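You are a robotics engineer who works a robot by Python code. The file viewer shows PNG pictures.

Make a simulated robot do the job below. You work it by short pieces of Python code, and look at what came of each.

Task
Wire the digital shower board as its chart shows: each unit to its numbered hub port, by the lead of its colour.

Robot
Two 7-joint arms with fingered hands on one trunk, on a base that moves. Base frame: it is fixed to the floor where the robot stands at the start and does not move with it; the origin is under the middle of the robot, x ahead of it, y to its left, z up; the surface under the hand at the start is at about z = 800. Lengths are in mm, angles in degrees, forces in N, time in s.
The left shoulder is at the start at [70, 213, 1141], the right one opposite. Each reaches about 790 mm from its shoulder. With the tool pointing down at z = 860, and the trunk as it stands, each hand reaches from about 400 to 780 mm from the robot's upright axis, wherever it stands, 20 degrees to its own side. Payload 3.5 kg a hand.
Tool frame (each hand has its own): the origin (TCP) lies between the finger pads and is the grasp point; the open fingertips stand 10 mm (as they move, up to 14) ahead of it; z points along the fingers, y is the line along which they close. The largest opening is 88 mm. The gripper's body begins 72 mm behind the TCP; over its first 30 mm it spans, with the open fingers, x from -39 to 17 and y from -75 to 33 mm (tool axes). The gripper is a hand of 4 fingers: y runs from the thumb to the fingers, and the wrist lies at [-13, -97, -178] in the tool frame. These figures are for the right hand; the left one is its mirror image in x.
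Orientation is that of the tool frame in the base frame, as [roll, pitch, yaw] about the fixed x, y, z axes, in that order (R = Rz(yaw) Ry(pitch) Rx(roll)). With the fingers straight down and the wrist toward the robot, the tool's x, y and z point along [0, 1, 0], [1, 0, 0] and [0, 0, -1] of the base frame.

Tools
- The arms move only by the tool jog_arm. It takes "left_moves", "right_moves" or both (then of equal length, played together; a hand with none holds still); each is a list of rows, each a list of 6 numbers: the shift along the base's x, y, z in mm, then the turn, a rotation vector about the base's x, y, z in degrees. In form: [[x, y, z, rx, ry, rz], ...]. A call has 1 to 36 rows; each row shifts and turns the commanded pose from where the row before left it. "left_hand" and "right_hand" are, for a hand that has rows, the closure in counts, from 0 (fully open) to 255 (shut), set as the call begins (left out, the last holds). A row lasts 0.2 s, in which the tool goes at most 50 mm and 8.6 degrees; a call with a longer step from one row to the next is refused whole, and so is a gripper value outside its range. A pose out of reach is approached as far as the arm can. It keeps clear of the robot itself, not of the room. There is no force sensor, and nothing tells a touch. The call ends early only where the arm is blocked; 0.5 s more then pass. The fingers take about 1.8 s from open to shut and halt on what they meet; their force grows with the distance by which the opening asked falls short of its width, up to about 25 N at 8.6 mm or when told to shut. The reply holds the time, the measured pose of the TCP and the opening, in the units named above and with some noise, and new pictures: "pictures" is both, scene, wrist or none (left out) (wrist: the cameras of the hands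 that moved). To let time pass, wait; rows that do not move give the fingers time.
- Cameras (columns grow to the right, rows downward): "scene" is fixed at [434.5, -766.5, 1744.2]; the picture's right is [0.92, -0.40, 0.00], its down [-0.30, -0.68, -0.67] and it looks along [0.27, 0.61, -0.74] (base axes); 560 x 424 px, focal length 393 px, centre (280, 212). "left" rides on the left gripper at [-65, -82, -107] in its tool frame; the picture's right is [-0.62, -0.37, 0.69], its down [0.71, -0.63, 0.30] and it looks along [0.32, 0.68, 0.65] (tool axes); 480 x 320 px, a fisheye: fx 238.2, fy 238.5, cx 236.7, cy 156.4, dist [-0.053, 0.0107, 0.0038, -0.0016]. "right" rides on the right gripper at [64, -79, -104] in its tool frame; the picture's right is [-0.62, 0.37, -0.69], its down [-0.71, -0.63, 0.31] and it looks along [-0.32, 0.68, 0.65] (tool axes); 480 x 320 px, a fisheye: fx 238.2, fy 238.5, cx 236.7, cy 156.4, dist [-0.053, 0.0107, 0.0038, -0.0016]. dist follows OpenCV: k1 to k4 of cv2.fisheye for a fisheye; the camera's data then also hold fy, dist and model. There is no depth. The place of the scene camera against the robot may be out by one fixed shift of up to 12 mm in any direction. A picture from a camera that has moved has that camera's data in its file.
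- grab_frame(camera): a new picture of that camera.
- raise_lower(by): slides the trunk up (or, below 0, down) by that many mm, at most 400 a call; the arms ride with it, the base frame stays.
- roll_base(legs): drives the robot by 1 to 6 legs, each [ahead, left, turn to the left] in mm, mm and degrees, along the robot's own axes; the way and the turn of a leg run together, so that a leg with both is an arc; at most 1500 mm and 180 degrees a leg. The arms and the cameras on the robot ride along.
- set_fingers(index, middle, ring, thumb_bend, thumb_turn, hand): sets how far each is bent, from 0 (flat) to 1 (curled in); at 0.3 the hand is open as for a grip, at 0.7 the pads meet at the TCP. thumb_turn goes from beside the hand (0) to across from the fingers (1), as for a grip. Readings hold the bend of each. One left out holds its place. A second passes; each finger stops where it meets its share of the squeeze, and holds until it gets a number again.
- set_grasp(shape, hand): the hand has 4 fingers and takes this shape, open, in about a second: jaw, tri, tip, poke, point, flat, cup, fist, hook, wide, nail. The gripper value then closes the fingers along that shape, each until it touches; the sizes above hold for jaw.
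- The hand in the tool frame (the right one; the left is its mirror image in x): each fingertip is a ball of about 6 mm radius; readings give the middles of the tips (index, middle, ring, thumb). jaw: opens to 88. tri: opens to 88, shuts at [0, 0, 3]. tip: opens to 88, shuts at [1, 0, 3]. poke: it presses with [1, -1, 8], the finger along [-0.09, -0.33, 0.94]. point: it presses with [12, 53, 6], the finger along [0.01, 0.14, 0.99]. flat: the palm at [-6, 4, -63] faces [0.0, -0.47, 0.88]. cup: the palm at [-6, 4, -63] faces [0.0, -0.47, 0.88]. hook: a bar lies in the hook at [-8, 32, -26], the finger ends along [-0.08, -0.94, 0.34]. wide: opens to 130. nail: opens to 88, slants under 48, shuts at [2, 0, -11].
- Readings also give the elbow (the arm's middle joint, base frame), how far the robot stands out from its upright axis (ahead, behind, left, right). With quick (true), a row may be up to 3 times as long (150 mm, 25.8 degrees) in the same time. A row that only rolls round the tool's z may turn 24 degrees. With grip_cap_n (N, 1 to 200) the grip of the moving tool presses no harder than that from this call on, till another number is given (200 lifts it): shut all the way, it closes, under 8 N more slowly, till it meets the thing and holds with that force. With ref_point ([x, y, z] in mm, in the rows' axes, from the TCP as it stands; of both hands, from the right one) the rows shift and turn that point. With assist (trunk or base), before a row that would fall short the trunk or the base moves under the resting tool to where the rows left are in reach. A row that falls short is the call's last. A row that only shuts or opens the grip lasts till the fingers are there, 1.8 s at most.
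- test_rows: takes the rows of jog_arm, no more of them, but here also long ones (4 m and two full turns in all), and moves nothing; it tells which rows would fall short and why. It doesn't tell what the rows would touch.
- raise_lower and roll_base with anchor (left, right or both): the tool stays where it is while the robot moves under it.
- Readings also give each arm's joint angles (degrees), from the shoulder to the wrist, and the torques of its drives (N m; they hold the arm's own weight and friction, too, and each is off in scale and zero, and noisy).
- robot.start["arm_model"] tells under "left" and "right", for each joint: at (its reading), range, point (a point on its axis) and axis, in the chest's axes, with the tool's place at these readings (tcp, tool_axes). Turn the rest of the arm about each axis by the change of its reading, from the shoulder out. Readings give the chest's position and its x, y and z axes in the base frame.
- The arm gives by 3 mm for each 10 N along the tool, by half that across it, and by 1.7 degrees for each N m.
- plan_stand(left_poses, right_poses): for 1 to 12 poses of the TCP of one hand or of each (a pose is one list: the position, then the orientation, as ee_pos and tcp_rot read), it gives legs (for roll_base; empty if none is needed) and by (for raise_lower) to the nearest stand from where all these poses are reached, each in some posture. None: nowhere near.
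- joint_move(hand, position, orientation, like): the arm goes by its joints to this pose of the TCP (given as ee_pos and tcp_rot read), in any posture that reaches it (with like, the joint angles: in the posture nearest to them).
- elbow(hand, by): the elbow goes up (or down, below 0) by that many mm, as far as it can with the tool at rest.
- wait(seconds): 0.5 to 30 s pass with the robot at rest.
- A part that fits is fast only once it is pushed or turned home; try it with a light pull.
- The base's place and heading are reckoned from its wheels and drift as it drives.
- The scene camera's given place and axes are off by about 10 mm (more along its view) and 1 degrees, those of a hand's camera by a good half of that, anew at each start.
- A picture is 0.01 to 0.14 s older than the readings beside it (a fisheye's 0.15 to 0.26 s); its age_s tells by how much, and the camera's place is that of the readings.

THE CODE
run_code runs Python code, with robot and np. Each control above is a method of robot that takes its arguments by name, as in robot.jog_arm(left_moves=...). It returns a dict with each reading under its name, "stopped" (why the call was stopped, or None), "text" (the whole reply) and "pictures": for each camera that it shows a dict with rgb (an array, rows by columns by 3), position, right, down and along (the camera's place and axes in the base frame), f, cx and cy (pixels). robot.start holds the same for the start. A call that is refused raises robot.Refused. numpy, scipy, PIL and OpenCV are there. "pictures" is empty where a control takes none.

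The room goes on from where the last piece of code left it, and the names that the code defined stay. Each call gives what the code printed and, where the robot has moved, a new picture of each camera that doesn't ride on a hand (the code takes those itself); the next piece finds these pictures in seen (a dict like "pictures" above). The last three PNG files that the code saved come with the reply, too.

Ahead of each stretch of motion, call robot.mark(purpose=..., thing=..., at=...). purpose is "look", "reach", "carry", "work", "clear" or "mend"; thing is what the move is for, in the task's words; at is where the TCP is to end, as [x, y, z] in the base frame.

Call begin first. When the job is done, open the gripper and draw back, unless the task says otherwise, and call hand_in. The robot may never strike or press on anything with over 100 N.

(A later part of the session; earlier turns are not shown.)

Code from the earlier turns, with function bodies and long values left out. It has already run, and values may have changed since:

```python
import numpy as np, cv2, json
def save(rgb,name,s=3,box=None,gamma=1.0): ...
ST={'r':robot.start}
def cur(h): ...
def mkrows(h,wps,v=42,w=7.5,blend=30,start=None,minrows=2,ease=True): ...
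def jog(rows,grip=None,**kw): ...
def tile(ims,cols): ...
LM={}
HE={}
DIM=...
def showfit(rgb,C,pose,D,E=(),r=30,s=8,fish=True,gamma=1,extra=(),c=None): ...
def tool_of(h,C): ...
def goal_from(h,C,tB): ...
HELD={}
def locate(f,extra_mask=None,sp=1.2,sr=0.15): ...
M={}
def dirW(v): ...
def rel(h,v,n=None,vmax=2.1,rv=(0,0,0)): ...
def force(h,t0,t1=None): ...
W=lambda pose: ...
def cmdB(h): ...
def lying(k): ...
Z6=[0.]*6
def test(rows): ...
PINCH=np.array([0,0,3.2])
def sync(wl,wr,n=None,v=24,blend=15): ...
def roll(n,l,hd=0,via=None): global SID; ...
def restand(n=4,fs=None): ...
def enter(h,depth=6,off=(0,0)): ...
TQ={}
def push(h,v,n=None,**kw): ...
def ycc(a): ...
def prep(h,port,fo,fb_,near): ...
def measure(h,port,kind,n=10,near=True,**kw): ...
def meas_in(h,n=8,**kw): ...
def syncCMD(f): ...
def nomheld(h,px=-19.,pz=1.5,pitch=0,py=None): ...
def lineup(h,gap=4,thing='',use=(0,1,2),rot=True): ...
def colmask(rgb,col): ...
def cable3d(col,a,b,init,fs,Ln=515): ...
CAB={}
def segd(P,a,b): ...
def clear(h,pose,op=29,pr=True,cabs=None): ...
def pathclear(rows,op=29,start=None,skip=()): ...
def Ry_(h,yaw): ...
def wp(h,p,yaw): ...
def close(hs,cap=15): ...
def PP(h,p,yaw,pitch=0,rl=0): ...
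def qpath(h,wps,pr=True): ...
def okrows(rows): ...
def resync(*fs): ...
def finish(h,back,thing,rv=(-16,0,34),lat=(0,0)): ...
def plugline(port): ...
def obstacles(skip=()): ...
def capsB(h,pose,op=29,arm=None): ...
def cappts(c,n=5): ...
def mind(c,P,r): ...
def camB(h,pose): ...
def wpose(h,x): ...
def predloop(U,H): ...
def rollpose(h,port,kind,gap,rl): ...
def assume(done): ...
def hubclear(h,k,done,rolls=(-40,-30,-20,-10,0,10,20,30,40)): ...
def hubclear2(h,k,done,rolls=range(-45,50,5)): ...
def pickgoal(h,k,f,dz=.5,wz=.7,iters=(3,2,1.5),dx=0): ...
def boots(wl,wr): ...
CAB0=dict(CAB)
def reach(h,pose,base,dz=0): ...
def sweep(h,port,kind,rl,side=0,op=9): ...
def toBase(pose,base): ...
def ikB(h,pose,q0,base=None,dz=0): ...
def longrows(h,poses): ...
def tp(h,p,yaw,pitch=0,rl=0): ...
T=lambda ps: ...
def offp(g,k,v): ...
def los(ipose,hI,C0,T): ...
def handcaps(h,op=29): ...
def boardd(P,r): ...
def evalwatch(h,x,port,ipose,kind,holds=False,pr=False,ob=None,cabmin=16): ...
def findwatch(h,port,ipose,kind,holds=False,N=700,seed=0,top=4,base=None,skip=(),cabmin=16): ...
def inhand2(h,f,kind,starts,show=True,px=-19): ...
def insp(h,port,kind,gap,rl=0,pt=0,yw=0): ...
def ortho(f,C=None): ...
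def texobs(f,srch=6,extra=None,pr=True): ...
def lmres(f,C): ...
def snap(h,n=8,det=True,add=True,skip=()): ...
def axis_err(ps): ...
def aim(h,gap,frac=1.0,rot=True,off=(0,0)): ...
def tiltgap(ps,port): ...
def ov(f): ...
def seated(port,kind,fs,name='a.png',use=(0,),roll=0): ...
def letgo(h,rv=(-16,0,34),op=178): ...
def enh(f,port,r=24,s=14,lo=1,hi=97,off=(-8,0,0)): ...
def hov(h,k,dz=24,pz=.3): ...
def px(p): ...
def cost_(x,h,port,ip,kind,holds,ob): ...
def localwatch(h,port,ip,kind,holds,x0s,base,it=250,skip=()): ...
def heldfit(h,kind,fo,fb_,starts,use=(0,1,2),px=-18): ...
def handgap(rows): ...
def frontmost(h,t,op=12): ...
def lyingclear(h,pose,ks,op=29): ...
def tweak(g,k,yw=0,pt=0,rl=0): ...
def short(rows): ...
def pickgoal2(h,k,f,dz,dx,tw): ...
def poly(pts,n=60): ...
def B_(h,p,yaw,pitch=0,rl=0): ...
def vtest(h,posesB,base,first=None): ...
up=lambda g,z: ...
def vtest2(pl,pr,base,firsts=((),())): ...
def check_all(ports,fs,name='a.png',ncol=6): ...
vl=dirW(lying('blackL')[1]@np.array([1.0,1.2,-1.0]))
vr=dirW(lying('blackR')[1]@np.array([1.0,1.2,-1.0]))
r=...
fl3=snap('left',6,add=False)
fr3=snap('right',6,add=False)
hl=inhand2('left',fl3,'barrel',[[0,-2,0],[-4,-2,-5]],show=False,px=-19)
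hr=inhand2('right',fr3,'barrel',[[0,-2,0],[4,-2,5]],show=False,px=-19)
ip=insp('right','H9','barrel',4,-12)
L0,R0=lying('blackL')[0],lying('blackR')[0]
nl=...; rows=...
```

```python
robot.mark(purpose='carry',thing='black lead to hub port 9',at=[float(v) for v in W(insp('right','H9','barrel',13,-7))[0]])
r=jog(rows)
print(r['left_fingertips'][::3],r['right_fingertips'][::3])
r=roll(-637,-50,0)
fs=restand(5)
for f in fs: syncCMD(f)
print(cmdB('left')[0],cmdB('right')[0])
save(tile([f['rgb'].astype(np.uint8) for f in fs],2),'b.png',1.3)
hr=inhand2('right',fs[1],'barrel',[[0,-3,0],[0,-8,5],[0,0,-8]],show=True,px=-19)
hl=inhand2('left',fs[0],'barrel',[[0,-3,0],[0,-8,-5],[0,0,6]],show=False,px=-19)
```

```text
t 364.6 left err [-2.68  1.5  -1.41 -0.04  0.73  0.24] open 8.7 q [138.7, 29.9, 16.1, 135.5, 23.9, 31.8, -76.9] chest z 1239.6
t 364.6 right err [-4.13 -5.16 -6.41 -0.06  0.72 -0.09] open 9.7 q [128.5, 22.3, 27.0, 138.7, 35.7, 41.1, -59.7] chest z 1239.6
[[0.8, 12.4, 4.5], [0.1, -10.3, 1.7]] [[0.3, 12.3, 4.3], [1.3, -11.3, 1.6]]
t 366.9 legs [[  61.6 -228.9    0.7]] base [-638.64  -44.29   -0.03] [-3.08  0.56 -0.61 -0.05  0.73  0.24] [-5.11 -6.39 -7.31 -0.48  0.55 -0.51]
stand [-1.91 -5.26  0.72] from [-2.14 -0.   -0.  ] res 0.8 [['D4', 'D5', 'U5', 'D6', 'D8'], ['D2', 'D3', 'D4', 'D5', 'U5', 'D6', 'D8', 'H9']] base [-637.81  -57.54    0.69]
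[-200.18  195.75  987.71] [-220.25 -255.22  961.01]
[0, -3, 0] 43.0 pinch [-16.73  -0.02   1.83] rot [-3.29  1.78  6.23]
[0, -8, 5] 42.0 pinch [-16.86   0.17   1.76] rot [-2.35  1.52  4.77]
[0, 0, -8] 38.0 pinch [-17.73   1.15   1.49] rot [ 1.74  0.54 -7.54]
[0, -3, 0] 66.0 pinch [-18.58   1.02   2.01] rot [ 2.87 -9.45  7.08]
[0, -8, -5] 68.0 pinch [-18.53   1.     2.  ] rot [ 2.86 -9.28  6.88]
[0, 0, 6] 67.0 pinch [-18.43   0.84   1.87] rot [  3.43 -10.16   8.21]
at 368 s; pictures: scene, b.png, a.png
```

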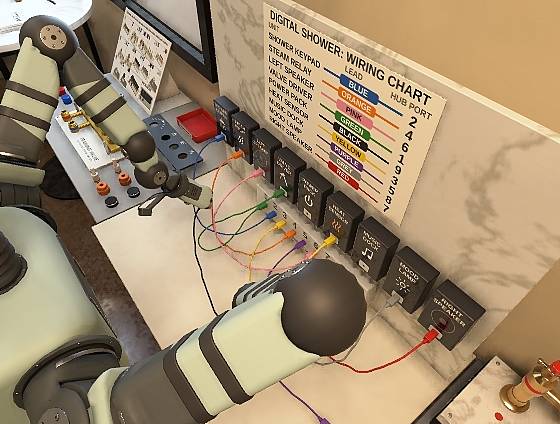

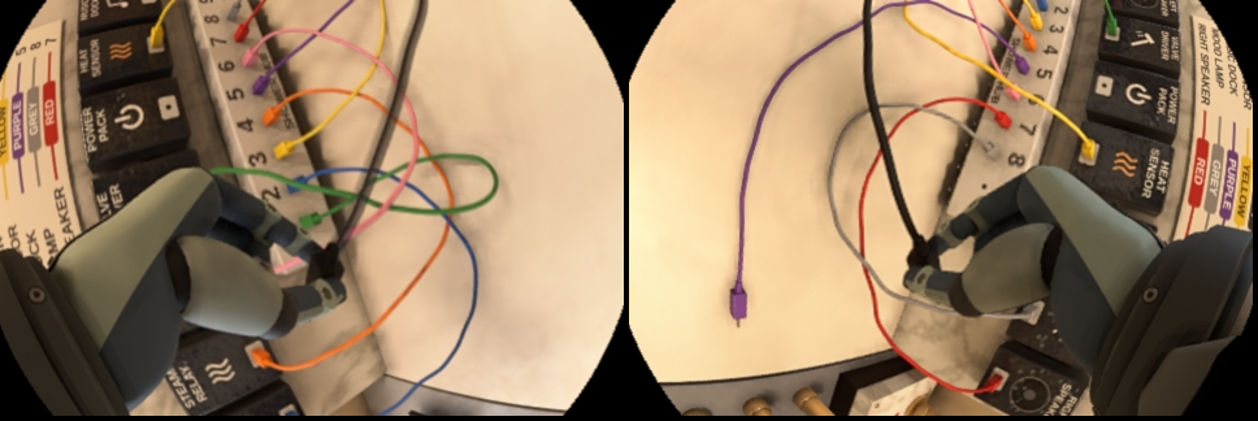

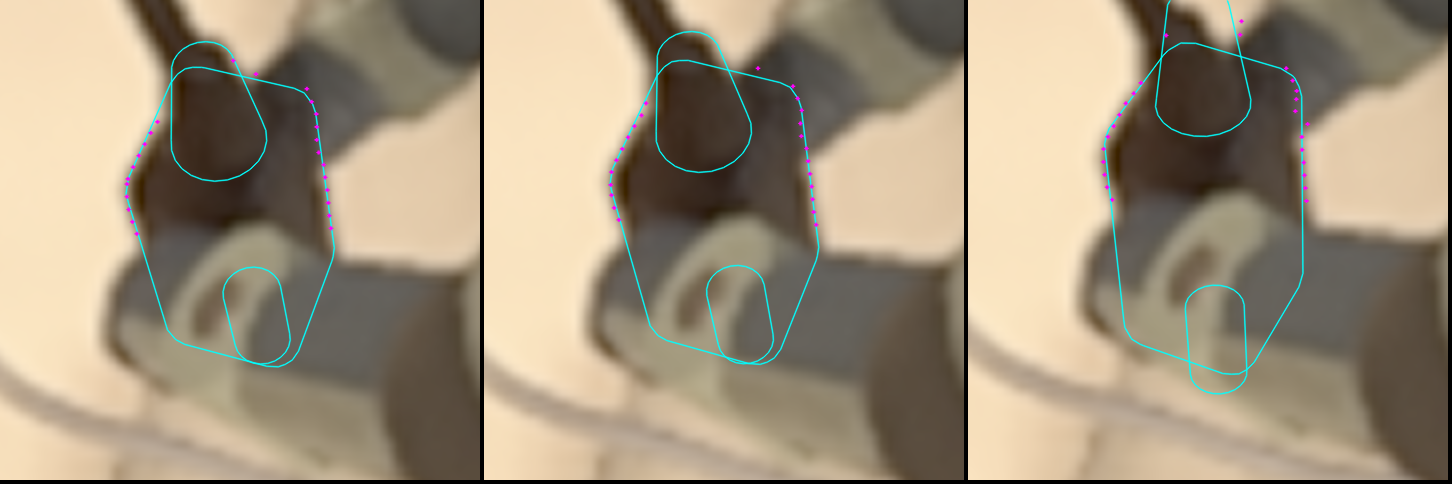

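```python
HELD['right']=nomheld('right',-19,1.6,pitch=-3)
pi=insp('right','H9','barrel',13,-7);gi=W(pi)
xw=[-60,-45,926,-5,-5,-3]
wr=[PP('right',(-165,-205,945),-15,0,-12),W((pi[0]+[-60,0,42],pi[1])),W((pi[0]+[-18,0,12],pi[1])),gi]
wl=[PP('left',(-160,60,1000),15,0,10),W(wpose('left',[-125,-25,975,0,-3,0])),W(wpose('left',[-78,-42,940,-4,-5,-3])),W(wpose('left',xw))]
rows=sync(wl,wr,v=30);ok=test(rows);pathclear(rows,12);g=handgap(rows)
if ok and g>20:
    robot.mark(purpose='carry',thing='black lead to hub port 9',at=[float(v) for v in gi[0]])
    r=jog(rows);print(r['left_fingertips'][::3],r['right_fingertips'][::3])
    o=measure('right','H9','barrel',near=False,use=(0,1,2),starts=((0,0),(5,0),(-5,0),(0,5),(0,-5)))
    m=M['right'];save(tile([m['fo']['rgb'].astype(np.uint8),m['fb']['rgb'].astype(np.uint8)],2),'b.png',1.4)
```

```text
13 rows: ['every row is in reach']
  left cables {'yellow': (12, (24, 2, [-99.0, -103.0, 962.0]))} max n -50 min z 917
  right cables {'yellow': (9, (29, 5, [-112.0, -103.0, 951.0])), 'grey': (12, (15, 2, [-54.0, -135.0, 869.0]))} max n -34 min z 863
  hand gap 55
t 371.8 left err [-2.48 -0.31 -1.3  -0.06 -0.18  0.19] open 8.7 q [101.8, 15.9, 31.6, 91.7, -18.7, 10.5, -125.7] chest z 1241.9
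t 371.8 right err [-0.16  0.77  1.33  0.04  0.22  0.18] open 9.3 q [100.1, 25.3, 30.5, 85.9, -6.8, 0.5, -126.7] chest z 1241.9
[[0.8, 12.4, 4.5], [0.0, -10.1, 2.6]] [[0.4, 11.6, 3.2], [-0.1, -11.3, 3.4]]
  start 0 0 score 92.5 [-12.6    0.49   1.33] [-3.29 -1.51  0.29]
  start 5 0 score 92.6 [-12.6    0.49   1.33] [-3.34 -1.51  0.3 ]
  start -5 0 score 92.5 [-12.6    0.49   1.32] [-3.3  -1.51  0.3 ]
  start 0 5 score 92.6 [-12.6    0.49   1.33] [-3.34 -1.51  0.3 ]
  start 0 -5 score 92.5 [-12.6    0.49   1.32] [-3.3  -1.51  0.3 ]
cams [ 1.19 -1.29 -0.39 -0.19  0.03 -0.13] 1 68 [ 1.53  0.21 -0.47 -0.03 -0.03 -0.02] 4 47
change [-0.76  0.87 -0.25  3.76 -1.76  0.12] score 93.0 | TIP [-12.6    0.49   1.33] front [-22.1    0.43   1.08] rot [-3.34 -1.51  0.3 ] pinch [-18.18   0.15   1.83]
at 372 s; pictures: scene, a.png, b.png
```

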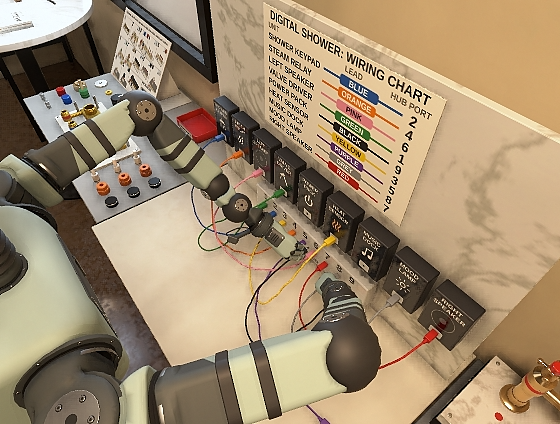

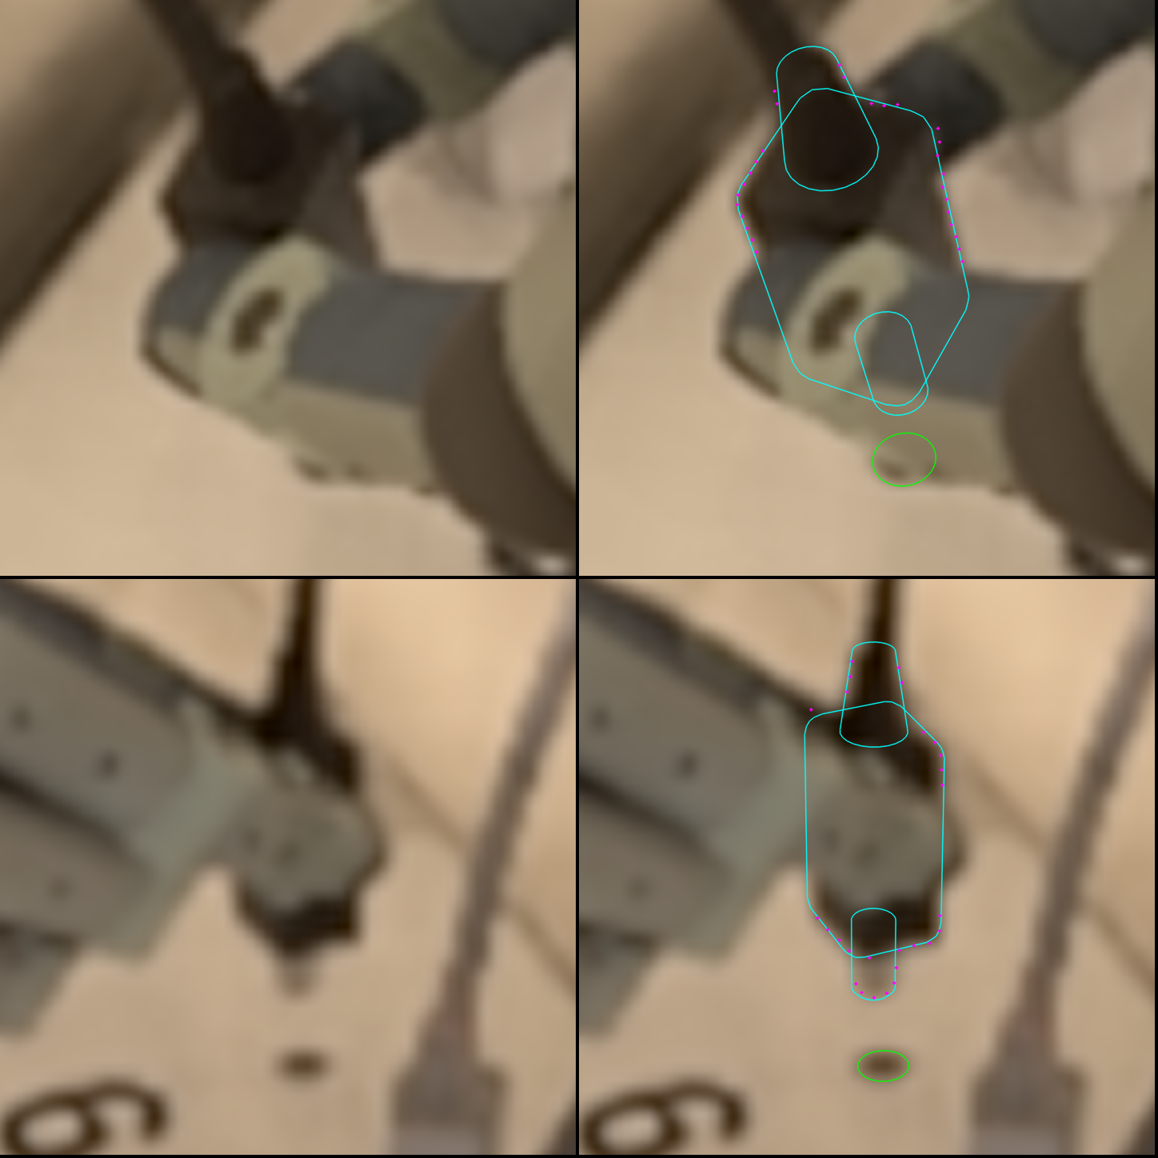

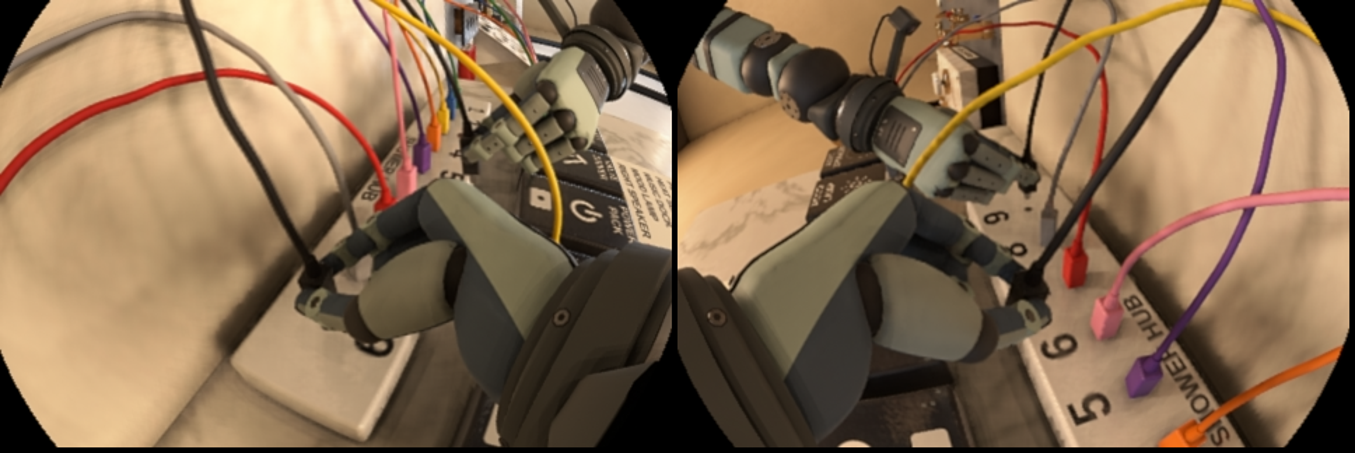

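```python
o=lineup('right',4,'black lead into hub port 9')
```

```text
t 373.1 right err [-0.25  0.78  0.69  0.3   0.09  0.04] open 9.1 q [99.1, 24.2, 31.1, 82.4, -6.2, -2.3, -124.9] chest z 1241.8
watcher shift [-0.   -0.06]
cams [ 0.57 -0.13 -0.88 -0.08 -0.04 -0.02] 1 40 [ 1.65  0.51 -0.6  -0.04 -0.08 -0.04] 3 50
change [-0.54 -0.24  0.17 -2.85 -0.39  0.21] score 75.0 | TIP [-5.22  1.08 -0.66] front [-14.72   1.05  -0.76] rot [-5.85 -0.63  0.17] pinch [-17.63   0.3    1.67]
at 373 s; pictures: scene, a.png
```

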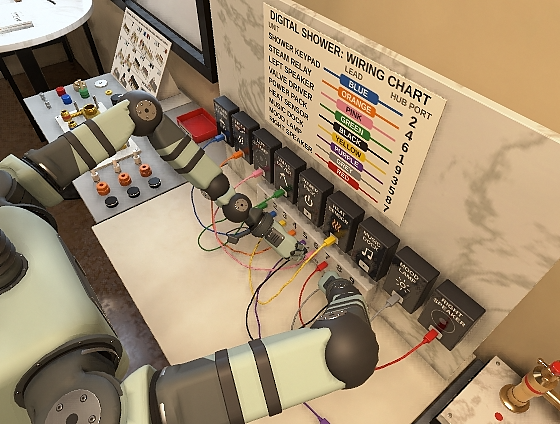

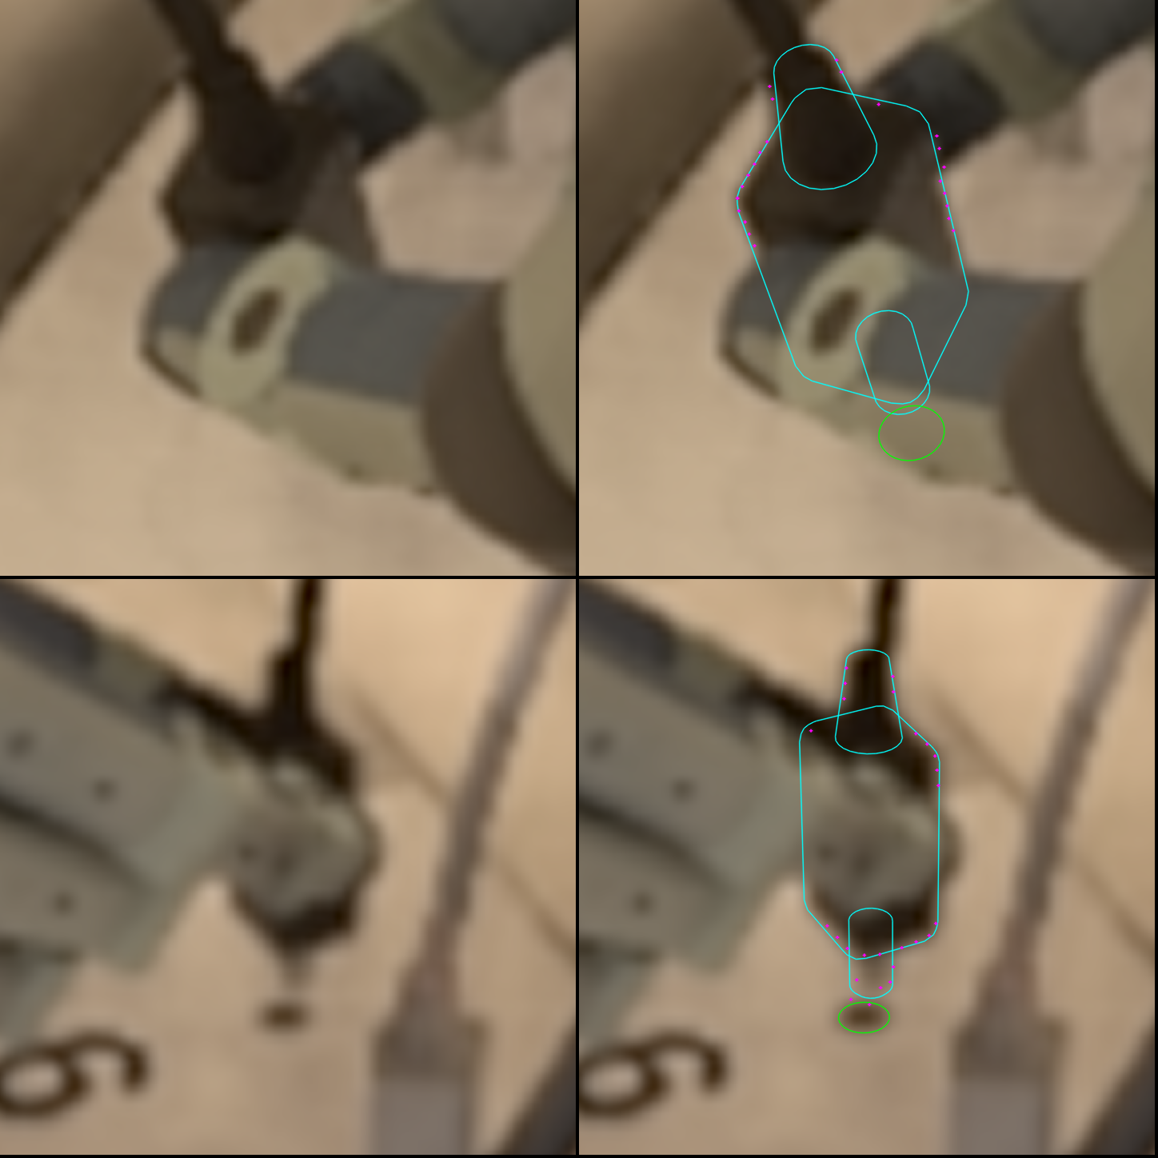

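```python
o=lineup('right',3,'black lead into hub port 9',rot=False)
```

```text
t 373.7 right err [-0.64 -0.12  2.73  0.3   0.09  0.04] open 9.1 q [99.2, 24.2, 31.0, 81.9, -6.1, -2.8, -124.8] chest z 1241.9
watcher shift [0.12 0.04]
cams [ 0.64  0.23 -2.98 -0.1  -0.03 -0.03] 1 39 [ 1.6   0.26 -0.56 -0.04 -0.03 -0.03] 3 49
change [-0.05  1.17 -0.16 -2.62  0.02 -1.96] score 88.0 | TIP [-3.57 -0.26 -0.23] front [-13.07   0.04  -0.37] rot [-8.48 -0.71 -1.82] pinch [-17.55  -0.91   1.8 ]
at 374 s; pictures: scene, a.png
```

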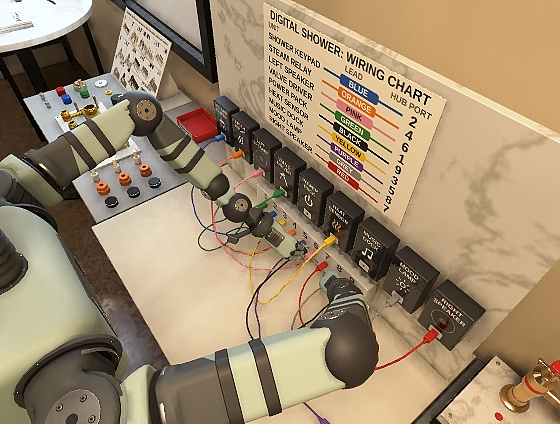

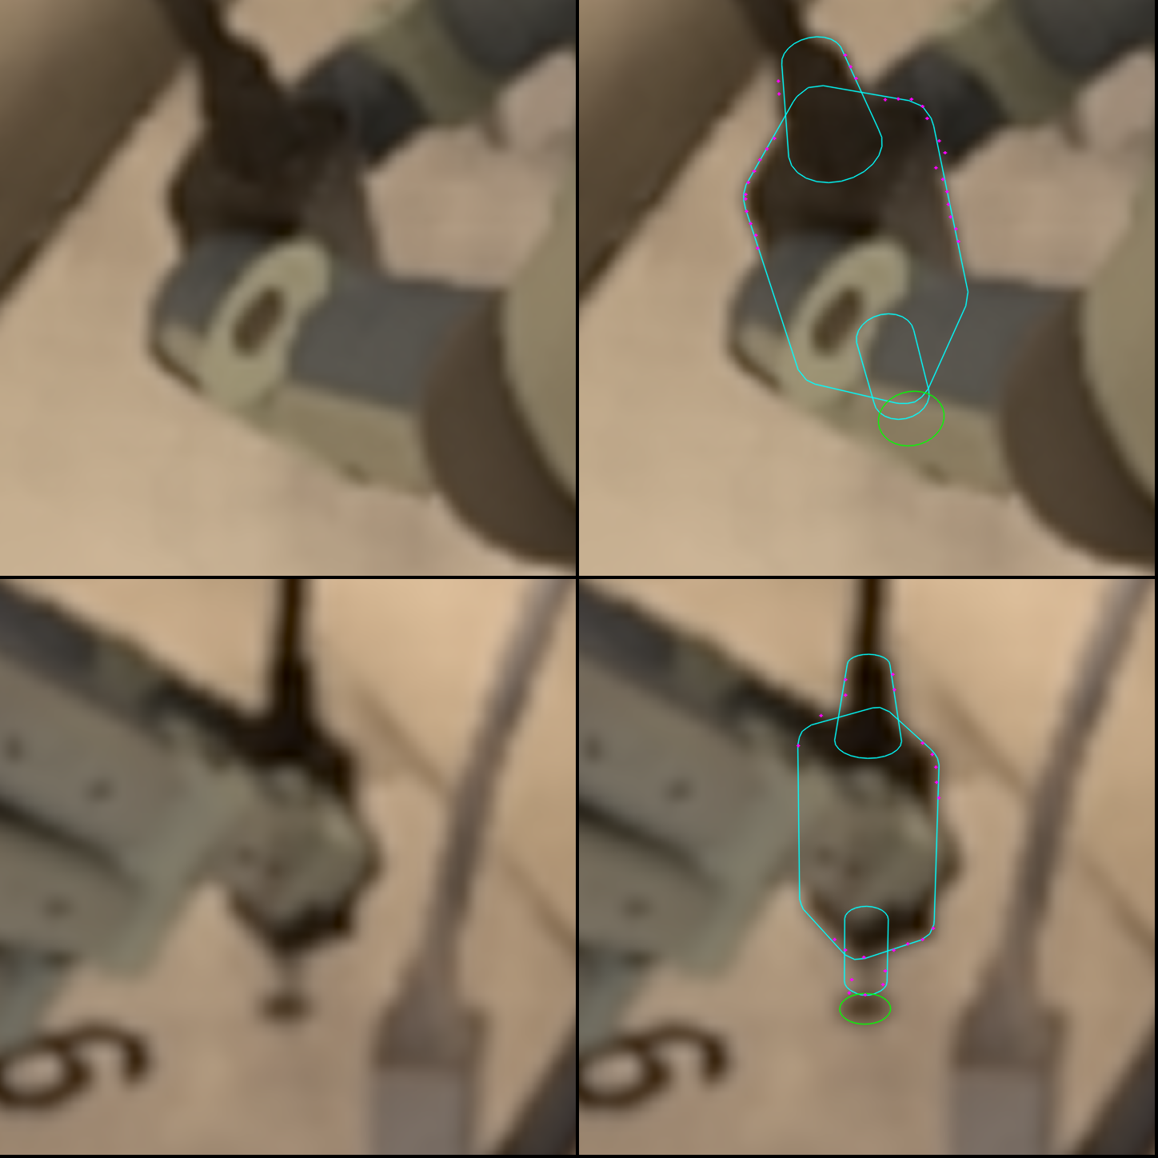

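```python
r=enter('right',6)
ps=meas_in('right');print(tiltgap(ps,'H9'),axis_err(ps),frontmost('right',tool_of('right',M['right']['fo']['C']))[0])
```

```text
t 375.2 right err [-2.36 -1.35  0.1   0.22  0.38  0.14] open 10.1 q [98.4, 23.3, 31.2, 79.0, -6.1, -4.9, -124.0] chest z 1242.5
[[0.7, 11.4, 2.2], [1.4, -10.2, 1.9]] F [ 8.    1.19 -3.6 ]
watcher shift [0.26 0.09]
IN: score 77.0 front [-6.   -0.31 -0.4 ] +- 0.14 depth 3.5 rot [-2.8  -0.78  0.49] pinch [-16.6   -0.72   2.1 ]
5.858867623447244 [-0.77  0.51] (np.float64(-14.4), 6, [-23.0, -157.0, 912.0], 8.2)
at 375 s; pictures: scene, a.png
```

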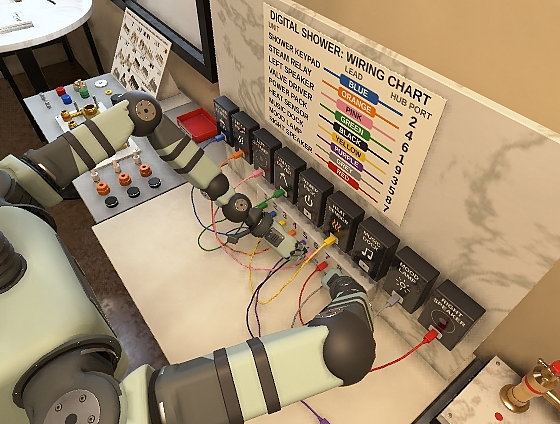

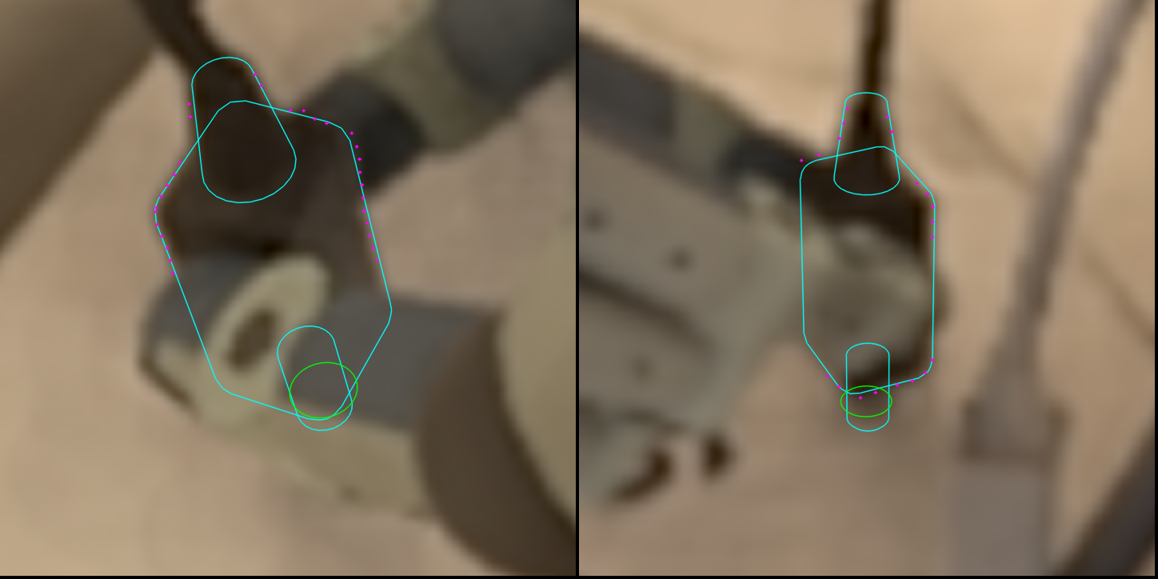

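```python
r=push('right',[12,-1.2,1.4],grip_cap_n=14)
ps=meas_in('right',front=-1.5);print(tiltgap(ps,'H9'),axis_err(ps),frontmost('right',tool_of('right',M['right']['fo']['C']))[0])
```

```text
t 376.9 right err [-6.75  1.65  0.6   0.16  0.57  0.34] open 9.6 q [97.6, 22.1, 31.6, 75.6, -6.0, -7.4, -123.2] chest z 1239.3
[[0.7, 11.1, 3.8], [3.9, -9.8, 2.1]] F [13.07 -0.3  -2.88]
watcher shift [-0.04 -0.51]
IN: score 71.0 front [-0.85  0.2   0.04] +- 0.16 depth 8.6 rot [ 1.43 -0.8  -4.31] pinch [-13.36  -0.05   2.43]
0.23957728496555108 [-0.75 -4.32] (np.float64(-6.0), 6, [-14.0, -155.0, 913.0], 8.2)
at 377 s; pictures: scene, a.png
```

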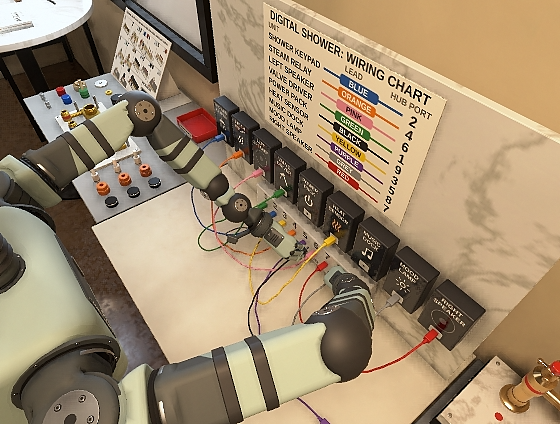

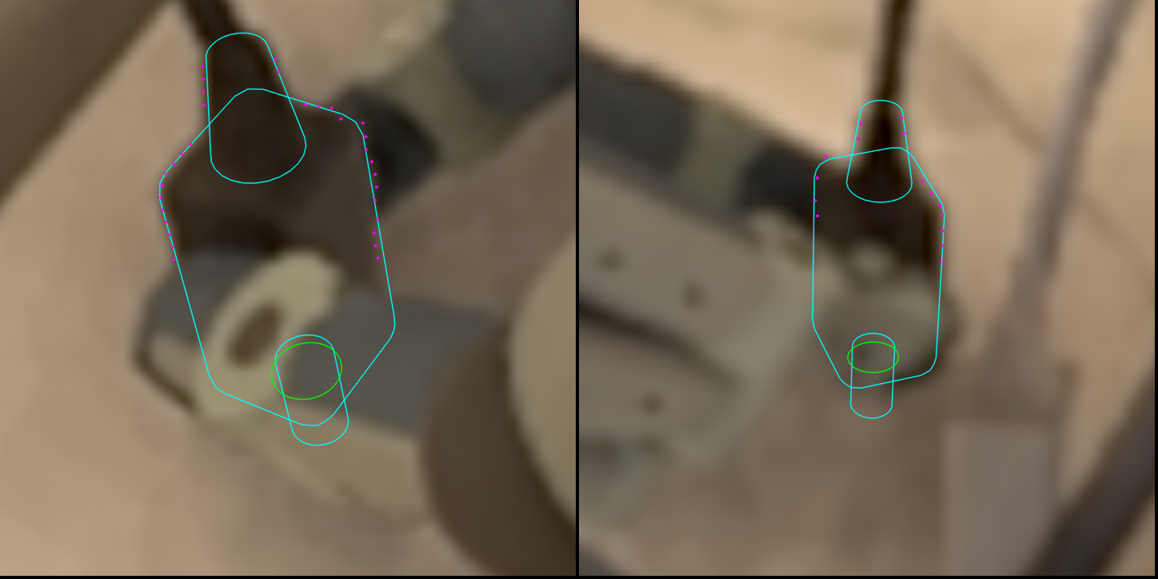

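```python
r=push('right',[2.5,-2.2,.5],n=2)
ps=meas_in('right',front=0);print(tiltgap(ps,'H9'),axis_err(ps),frontmost('right',tool_of('right',M['right']['fo']['C']))[0])
```

```text
t 377.6 right err [-8.95  2.78 -0.1   0.35  0.83  0.6 ] open 9.0 q [97.4, 22.0, 31.5, 74.9, -6.1, -8.2, -123.1] chest z 1241.4
[[2.3, 12.3, 4.4], [3.9, -9.8, 2.1]] F [17.29 -0.92 -3.59]
watcher shift [0.28 0.12]
IN: score 64.0 front [-0.86 -0.24 -0.1 ] +- 0.18 depth 8.6 rot [ 0.14 -0.38 -2.13] pinch [-12.73  -0.2    2.52]
0.5559016972441696 [-0.38 -2.13] (np.float64(-5.4), 6, [-14.0, -156.0, 913.0], 8.2)
at 378 s; pictures: scene, a.png
```

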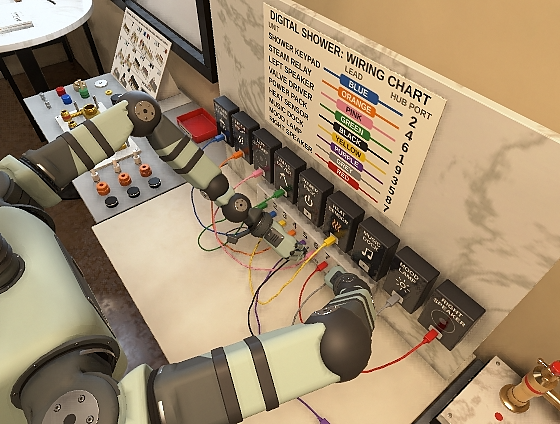

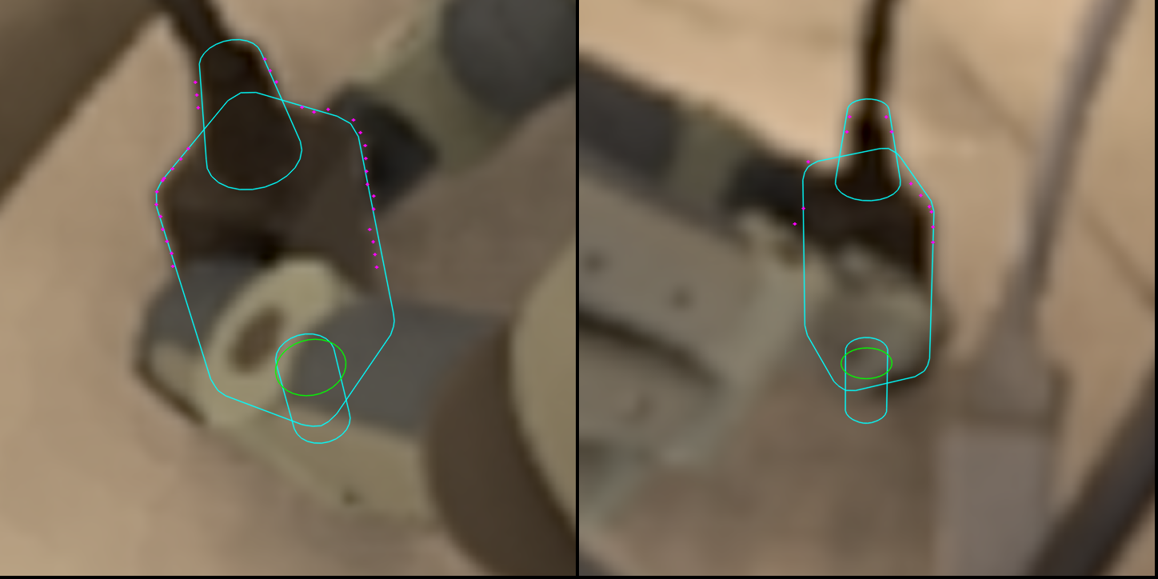

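```python
robot.mark(purpose='work',thing='light pull on the black lead in hub port 9',at=[float(v) for v in cur('right')[0]])
r=jog({'right':rel('right',[0,-1.3,.8],n=1)+rel('right',[-11.8,2.6,-1.2],n=4)});print(r['right_fingertips'][::3],force('right',TQ['right']))
ps=meas_in('right',front=0);print(tiltgap(ps,'H9'),axis_err(ps))
```

```text
t 379.2 right err [ 0.17 -0.65  1.6   0.36 -0.1  -0.06] open 7.8 q [98.5, 23.0, 30.9, 78.0, -6.5, -5.3, -123.7] chest z 1242.2
[[5.3, 12.5, 4.5], [0.6, -9.9, 2.2]] [-0.92  0.38 -0.58]
watcher shift [-0.28  0.13]
IN: score 74.0 front [-0.21 -1.76 -0.01] +- 0.14 depth 9.3 rot [-13.32   1.15   2.04] pinch [-17.66  -0.91   1.13]
-0.16615454006120253 [1.37 1.89]
at 379 s; pictures: scene, a.png
```

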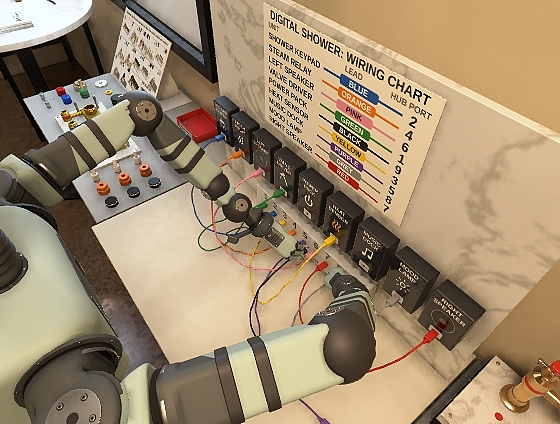

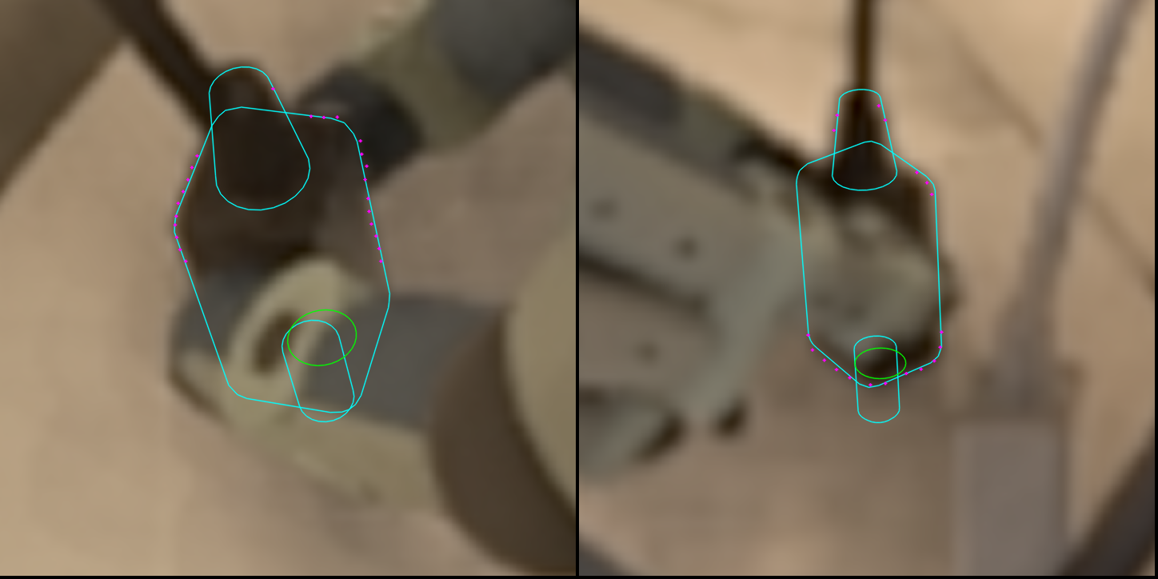

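```python
letgo('right',(-16,4,34))
```

```text
t 381.7 right err [-0.65  0.64  1.8   0.22  0.07 -0.01] open 26.1 q [105.1, 25.7, 31.6, 87.3, -3.0, -2.7, -123.6] chest z 1242.5
watcher shift [-0.12  0.26]
H9 front [-1.51 -0.07  0.05] rot [-20.09  -1.24   4.06] gap 0.94
at 382 s; pictures: scene, a.png
```

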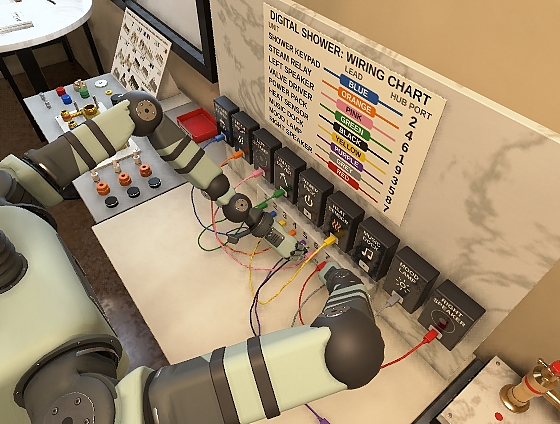

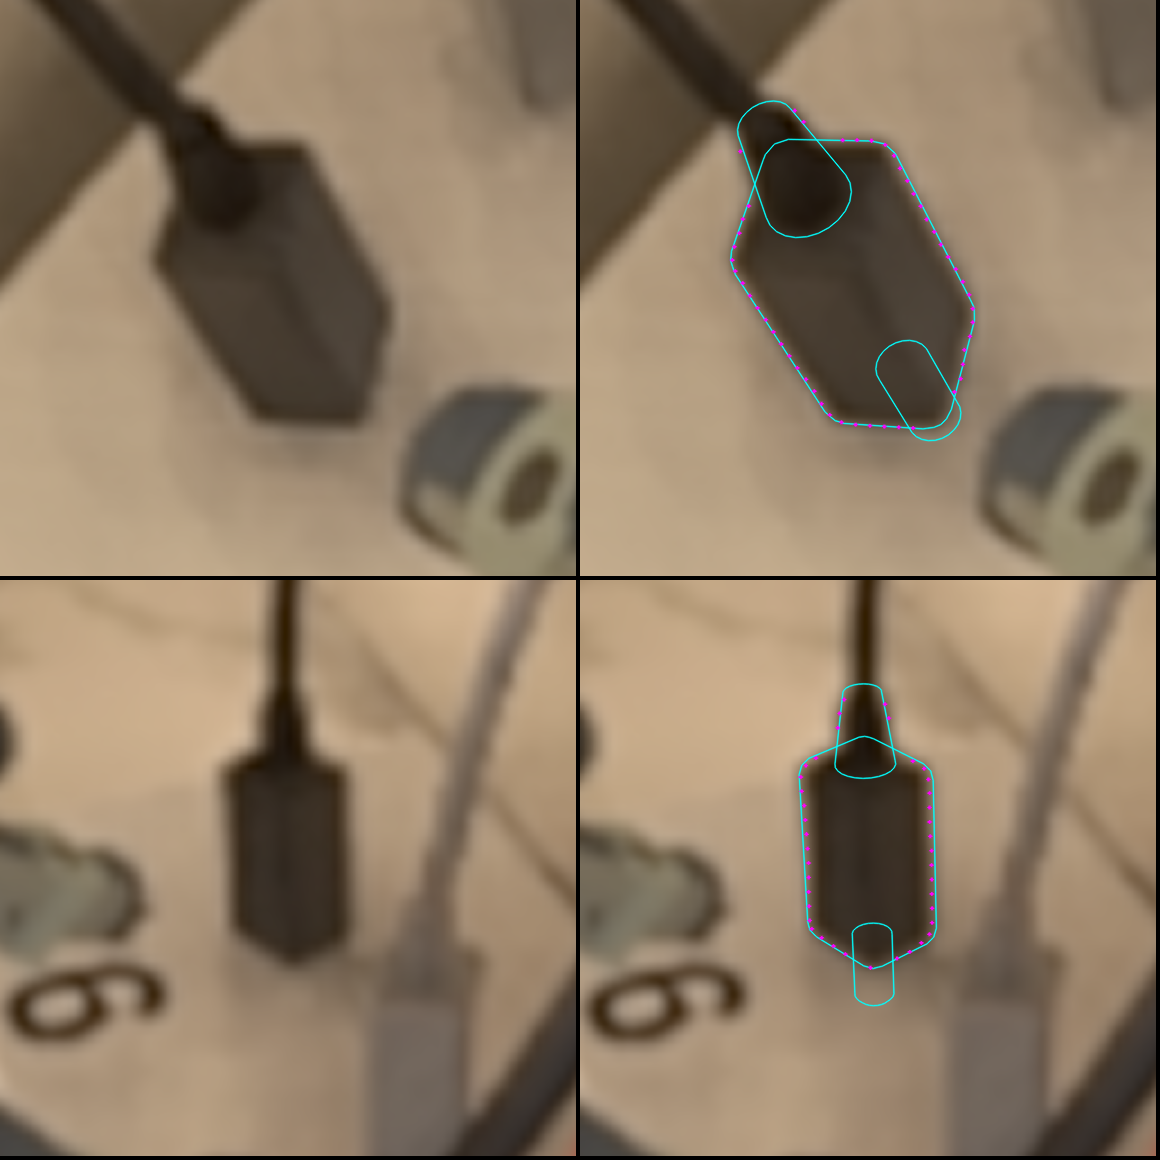

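```python
fR=snap('right',14,add=False);fL=snap('left',14,add=False)
check_all(['H9','H8','H7','H6','H5'],[fR,fL],ncol=5)
for f in (fR,fL): print(f['d'],list(f['obs']),[(n,len(e)) for n,e in f['FE']])
```

```text
H9 black front [-1.76 -0.18  0.25] +- 0.11 rot [-20.63  -1.15   4.3 ] ['right', 'left']
H8 grey front [-0.26  0.01  0.29] +- 0.16 rot [27.82 -0.11 -0.32] ['right', 'left']
H7 red front [-0.75  0.2   0.25] +- 0.1 rot [6.35 0.5  0.79] ['right', 'left']
H6 pink front [-0.91  0.14  0.65] +- 0.12 rot [ 2.86 -0.11 -0.33] ['right', 'left']
H5 purple front [-0.08  0.29  0.38] +- 0.14 rot [17.4   0.06  0.11] ['right', 'left']
[ 2.26 -0.29 -1.85 -0.04 -0.15 -0.08] ['U7'] [('U4p', 12), ('U5p', 28), ('U7p', 129)]
[ 1.47 -0.81 -0.16 -0.11 -0.02 -0.14] ['D5', 'D6'] [('U5p', 39), ('U8p', 3)]
at 382 s; pictures: a.png
```

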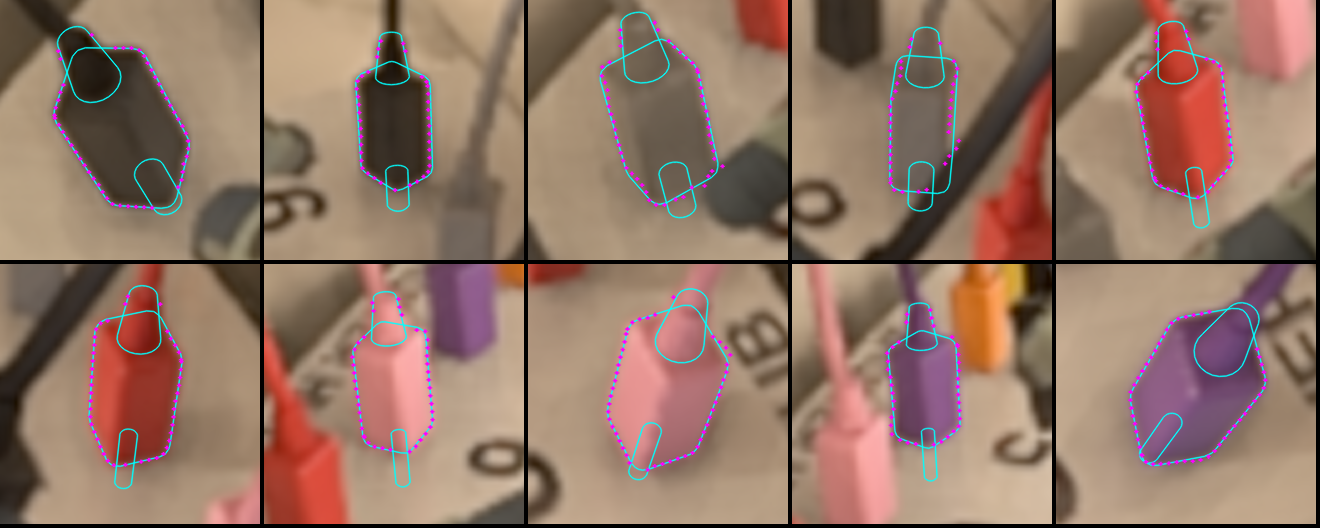

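```python
HELD['right']=nomheld('right',-19.5,1.0,pitch=0,py=0.5)
pg=insp('right','H9','barrel',-9.5+1.0,-11);pg=(pg[0]+[0,-1.0,0],pg[1])
print(clear('right',pg,24),frontmost('right',pg,24)[0])
g=goal_from('right',fR['C'],pg) if 'cmd' in fR else None
g1=(g[0]+dirW([-4,2.5,14]),g[1])
robot.mark(purpose='mend',thing='black lead in hub port 9, which stands 1 mm proud',at=[float(v) for v in g[0]])
r=jog({'right':mkrows('right',[g1,g],v=9,w=4,blend=5)},{'right':184})
fo=snap('right',8,skip=('H9',),add=False);fb_=snap('left',8,skip=('H9',),add=False);prep('right','H9',fo,fb_,True)
locate(fo);t=tool_of('right',fo['C']);print('pinch at',t[0]+t[1]@PINCH-LM['H9'],'tips',[(t[0]+t[1]@q-LM['H9']).round(1) for q in fo['tips'][::3]])
save(tile([enh(fo,'H9',r=40,s=8,off=(-16,0,0)),enh(fb_,'H9',r=32,s=10,off=(-14,0,0))],2),'a.png',1)
```

```text
right [ -22. -180.  874.] {'grey': (7, 2, [-38.0, -135.0, 871.0])}
{'grey': (7, 2, [-38.0, -135.0, 871.0])} (np.float64(-13.4), 3, [-20.0, -198.0, 876.0], 7.0)
t 383.2 right err [-0.11 -0.1  -0.7  -0.1   0.2  -0.11] open 24.4 q [99.7, 21.8, 29.7, 82.4, -5.2, 2.2, -127.3] chest z 1242.5
watcher shift [-0.25 -0.04]
pinch at [-21.97  -1.17   2.35] tips [array([-21.5,  16.6,  -1.8]), array([-22.9, -19.5,   8. ])]
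at 383 s; pictures: scene, a.png
```

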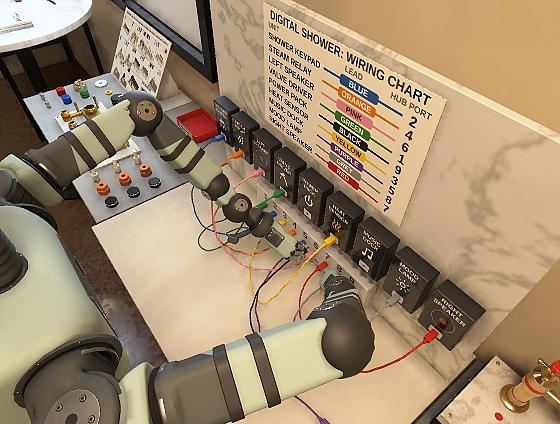

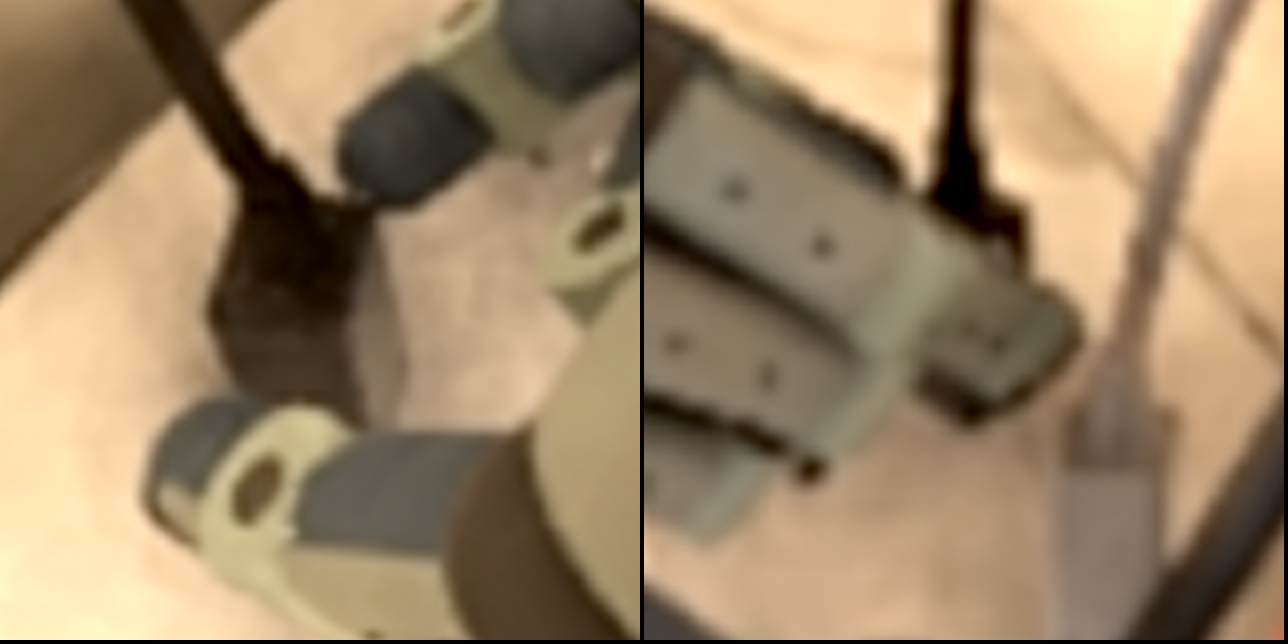

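```python
TQ['right']=np.array(ST['r']['right_joint torques'])
r=jog({'right':rel('right',[1,.4,-1.6],n=1)+[Z6,Z6]},{'right':255},grip_cap_n=13);print(r['right_fingertips'][::3],force('right',TQ['right']))
r=push('right',[10,-.6,.6])
M['right']['port']='H9';HELD['right']=nomheld('right',-19.5,1.0,pitch=0,py=0.5)
ps=meas_in('right',front=0);print(tiltgap(ps,'H9'),axis_err(ps))
```

```text
t 384.3 right err [-0.21 -0.7   0.9  -0.1   0.2  -0.11] open 13.9 q [99.4, 21.7, 29.7, 82.0, -5.3, 2.0, -127.3] chest z 1242.5
[[0.2, 11.2, 2.6], [0.2, -12.3, 2.1]] [ 1.24  0.37 -1.68]
t 385.4 right err [-7.52  0.93  0.1  -0.27  0.67  0.29] open 11.9 q [98.8, 20.8, 29.9, 79.5, -5.0, -0.2, -126.6] chest z 1241.0
[[0.6, 9.8, 2.7], [2.3, -12.5, 2.2]] F [12.57 -0.88 -1.61]
watcher shift [0.38 0.25]
IN: score 74.0 front [-0.46 -0.39 -0.09] +- 0.14 depth 9.0 rot [-15.32   0.35   0.71] pinch [-17.38   1.26   0.  ]
0.3295317319065731 [0.44 0.66]
at 385 s; pictures: scene, a.png
```

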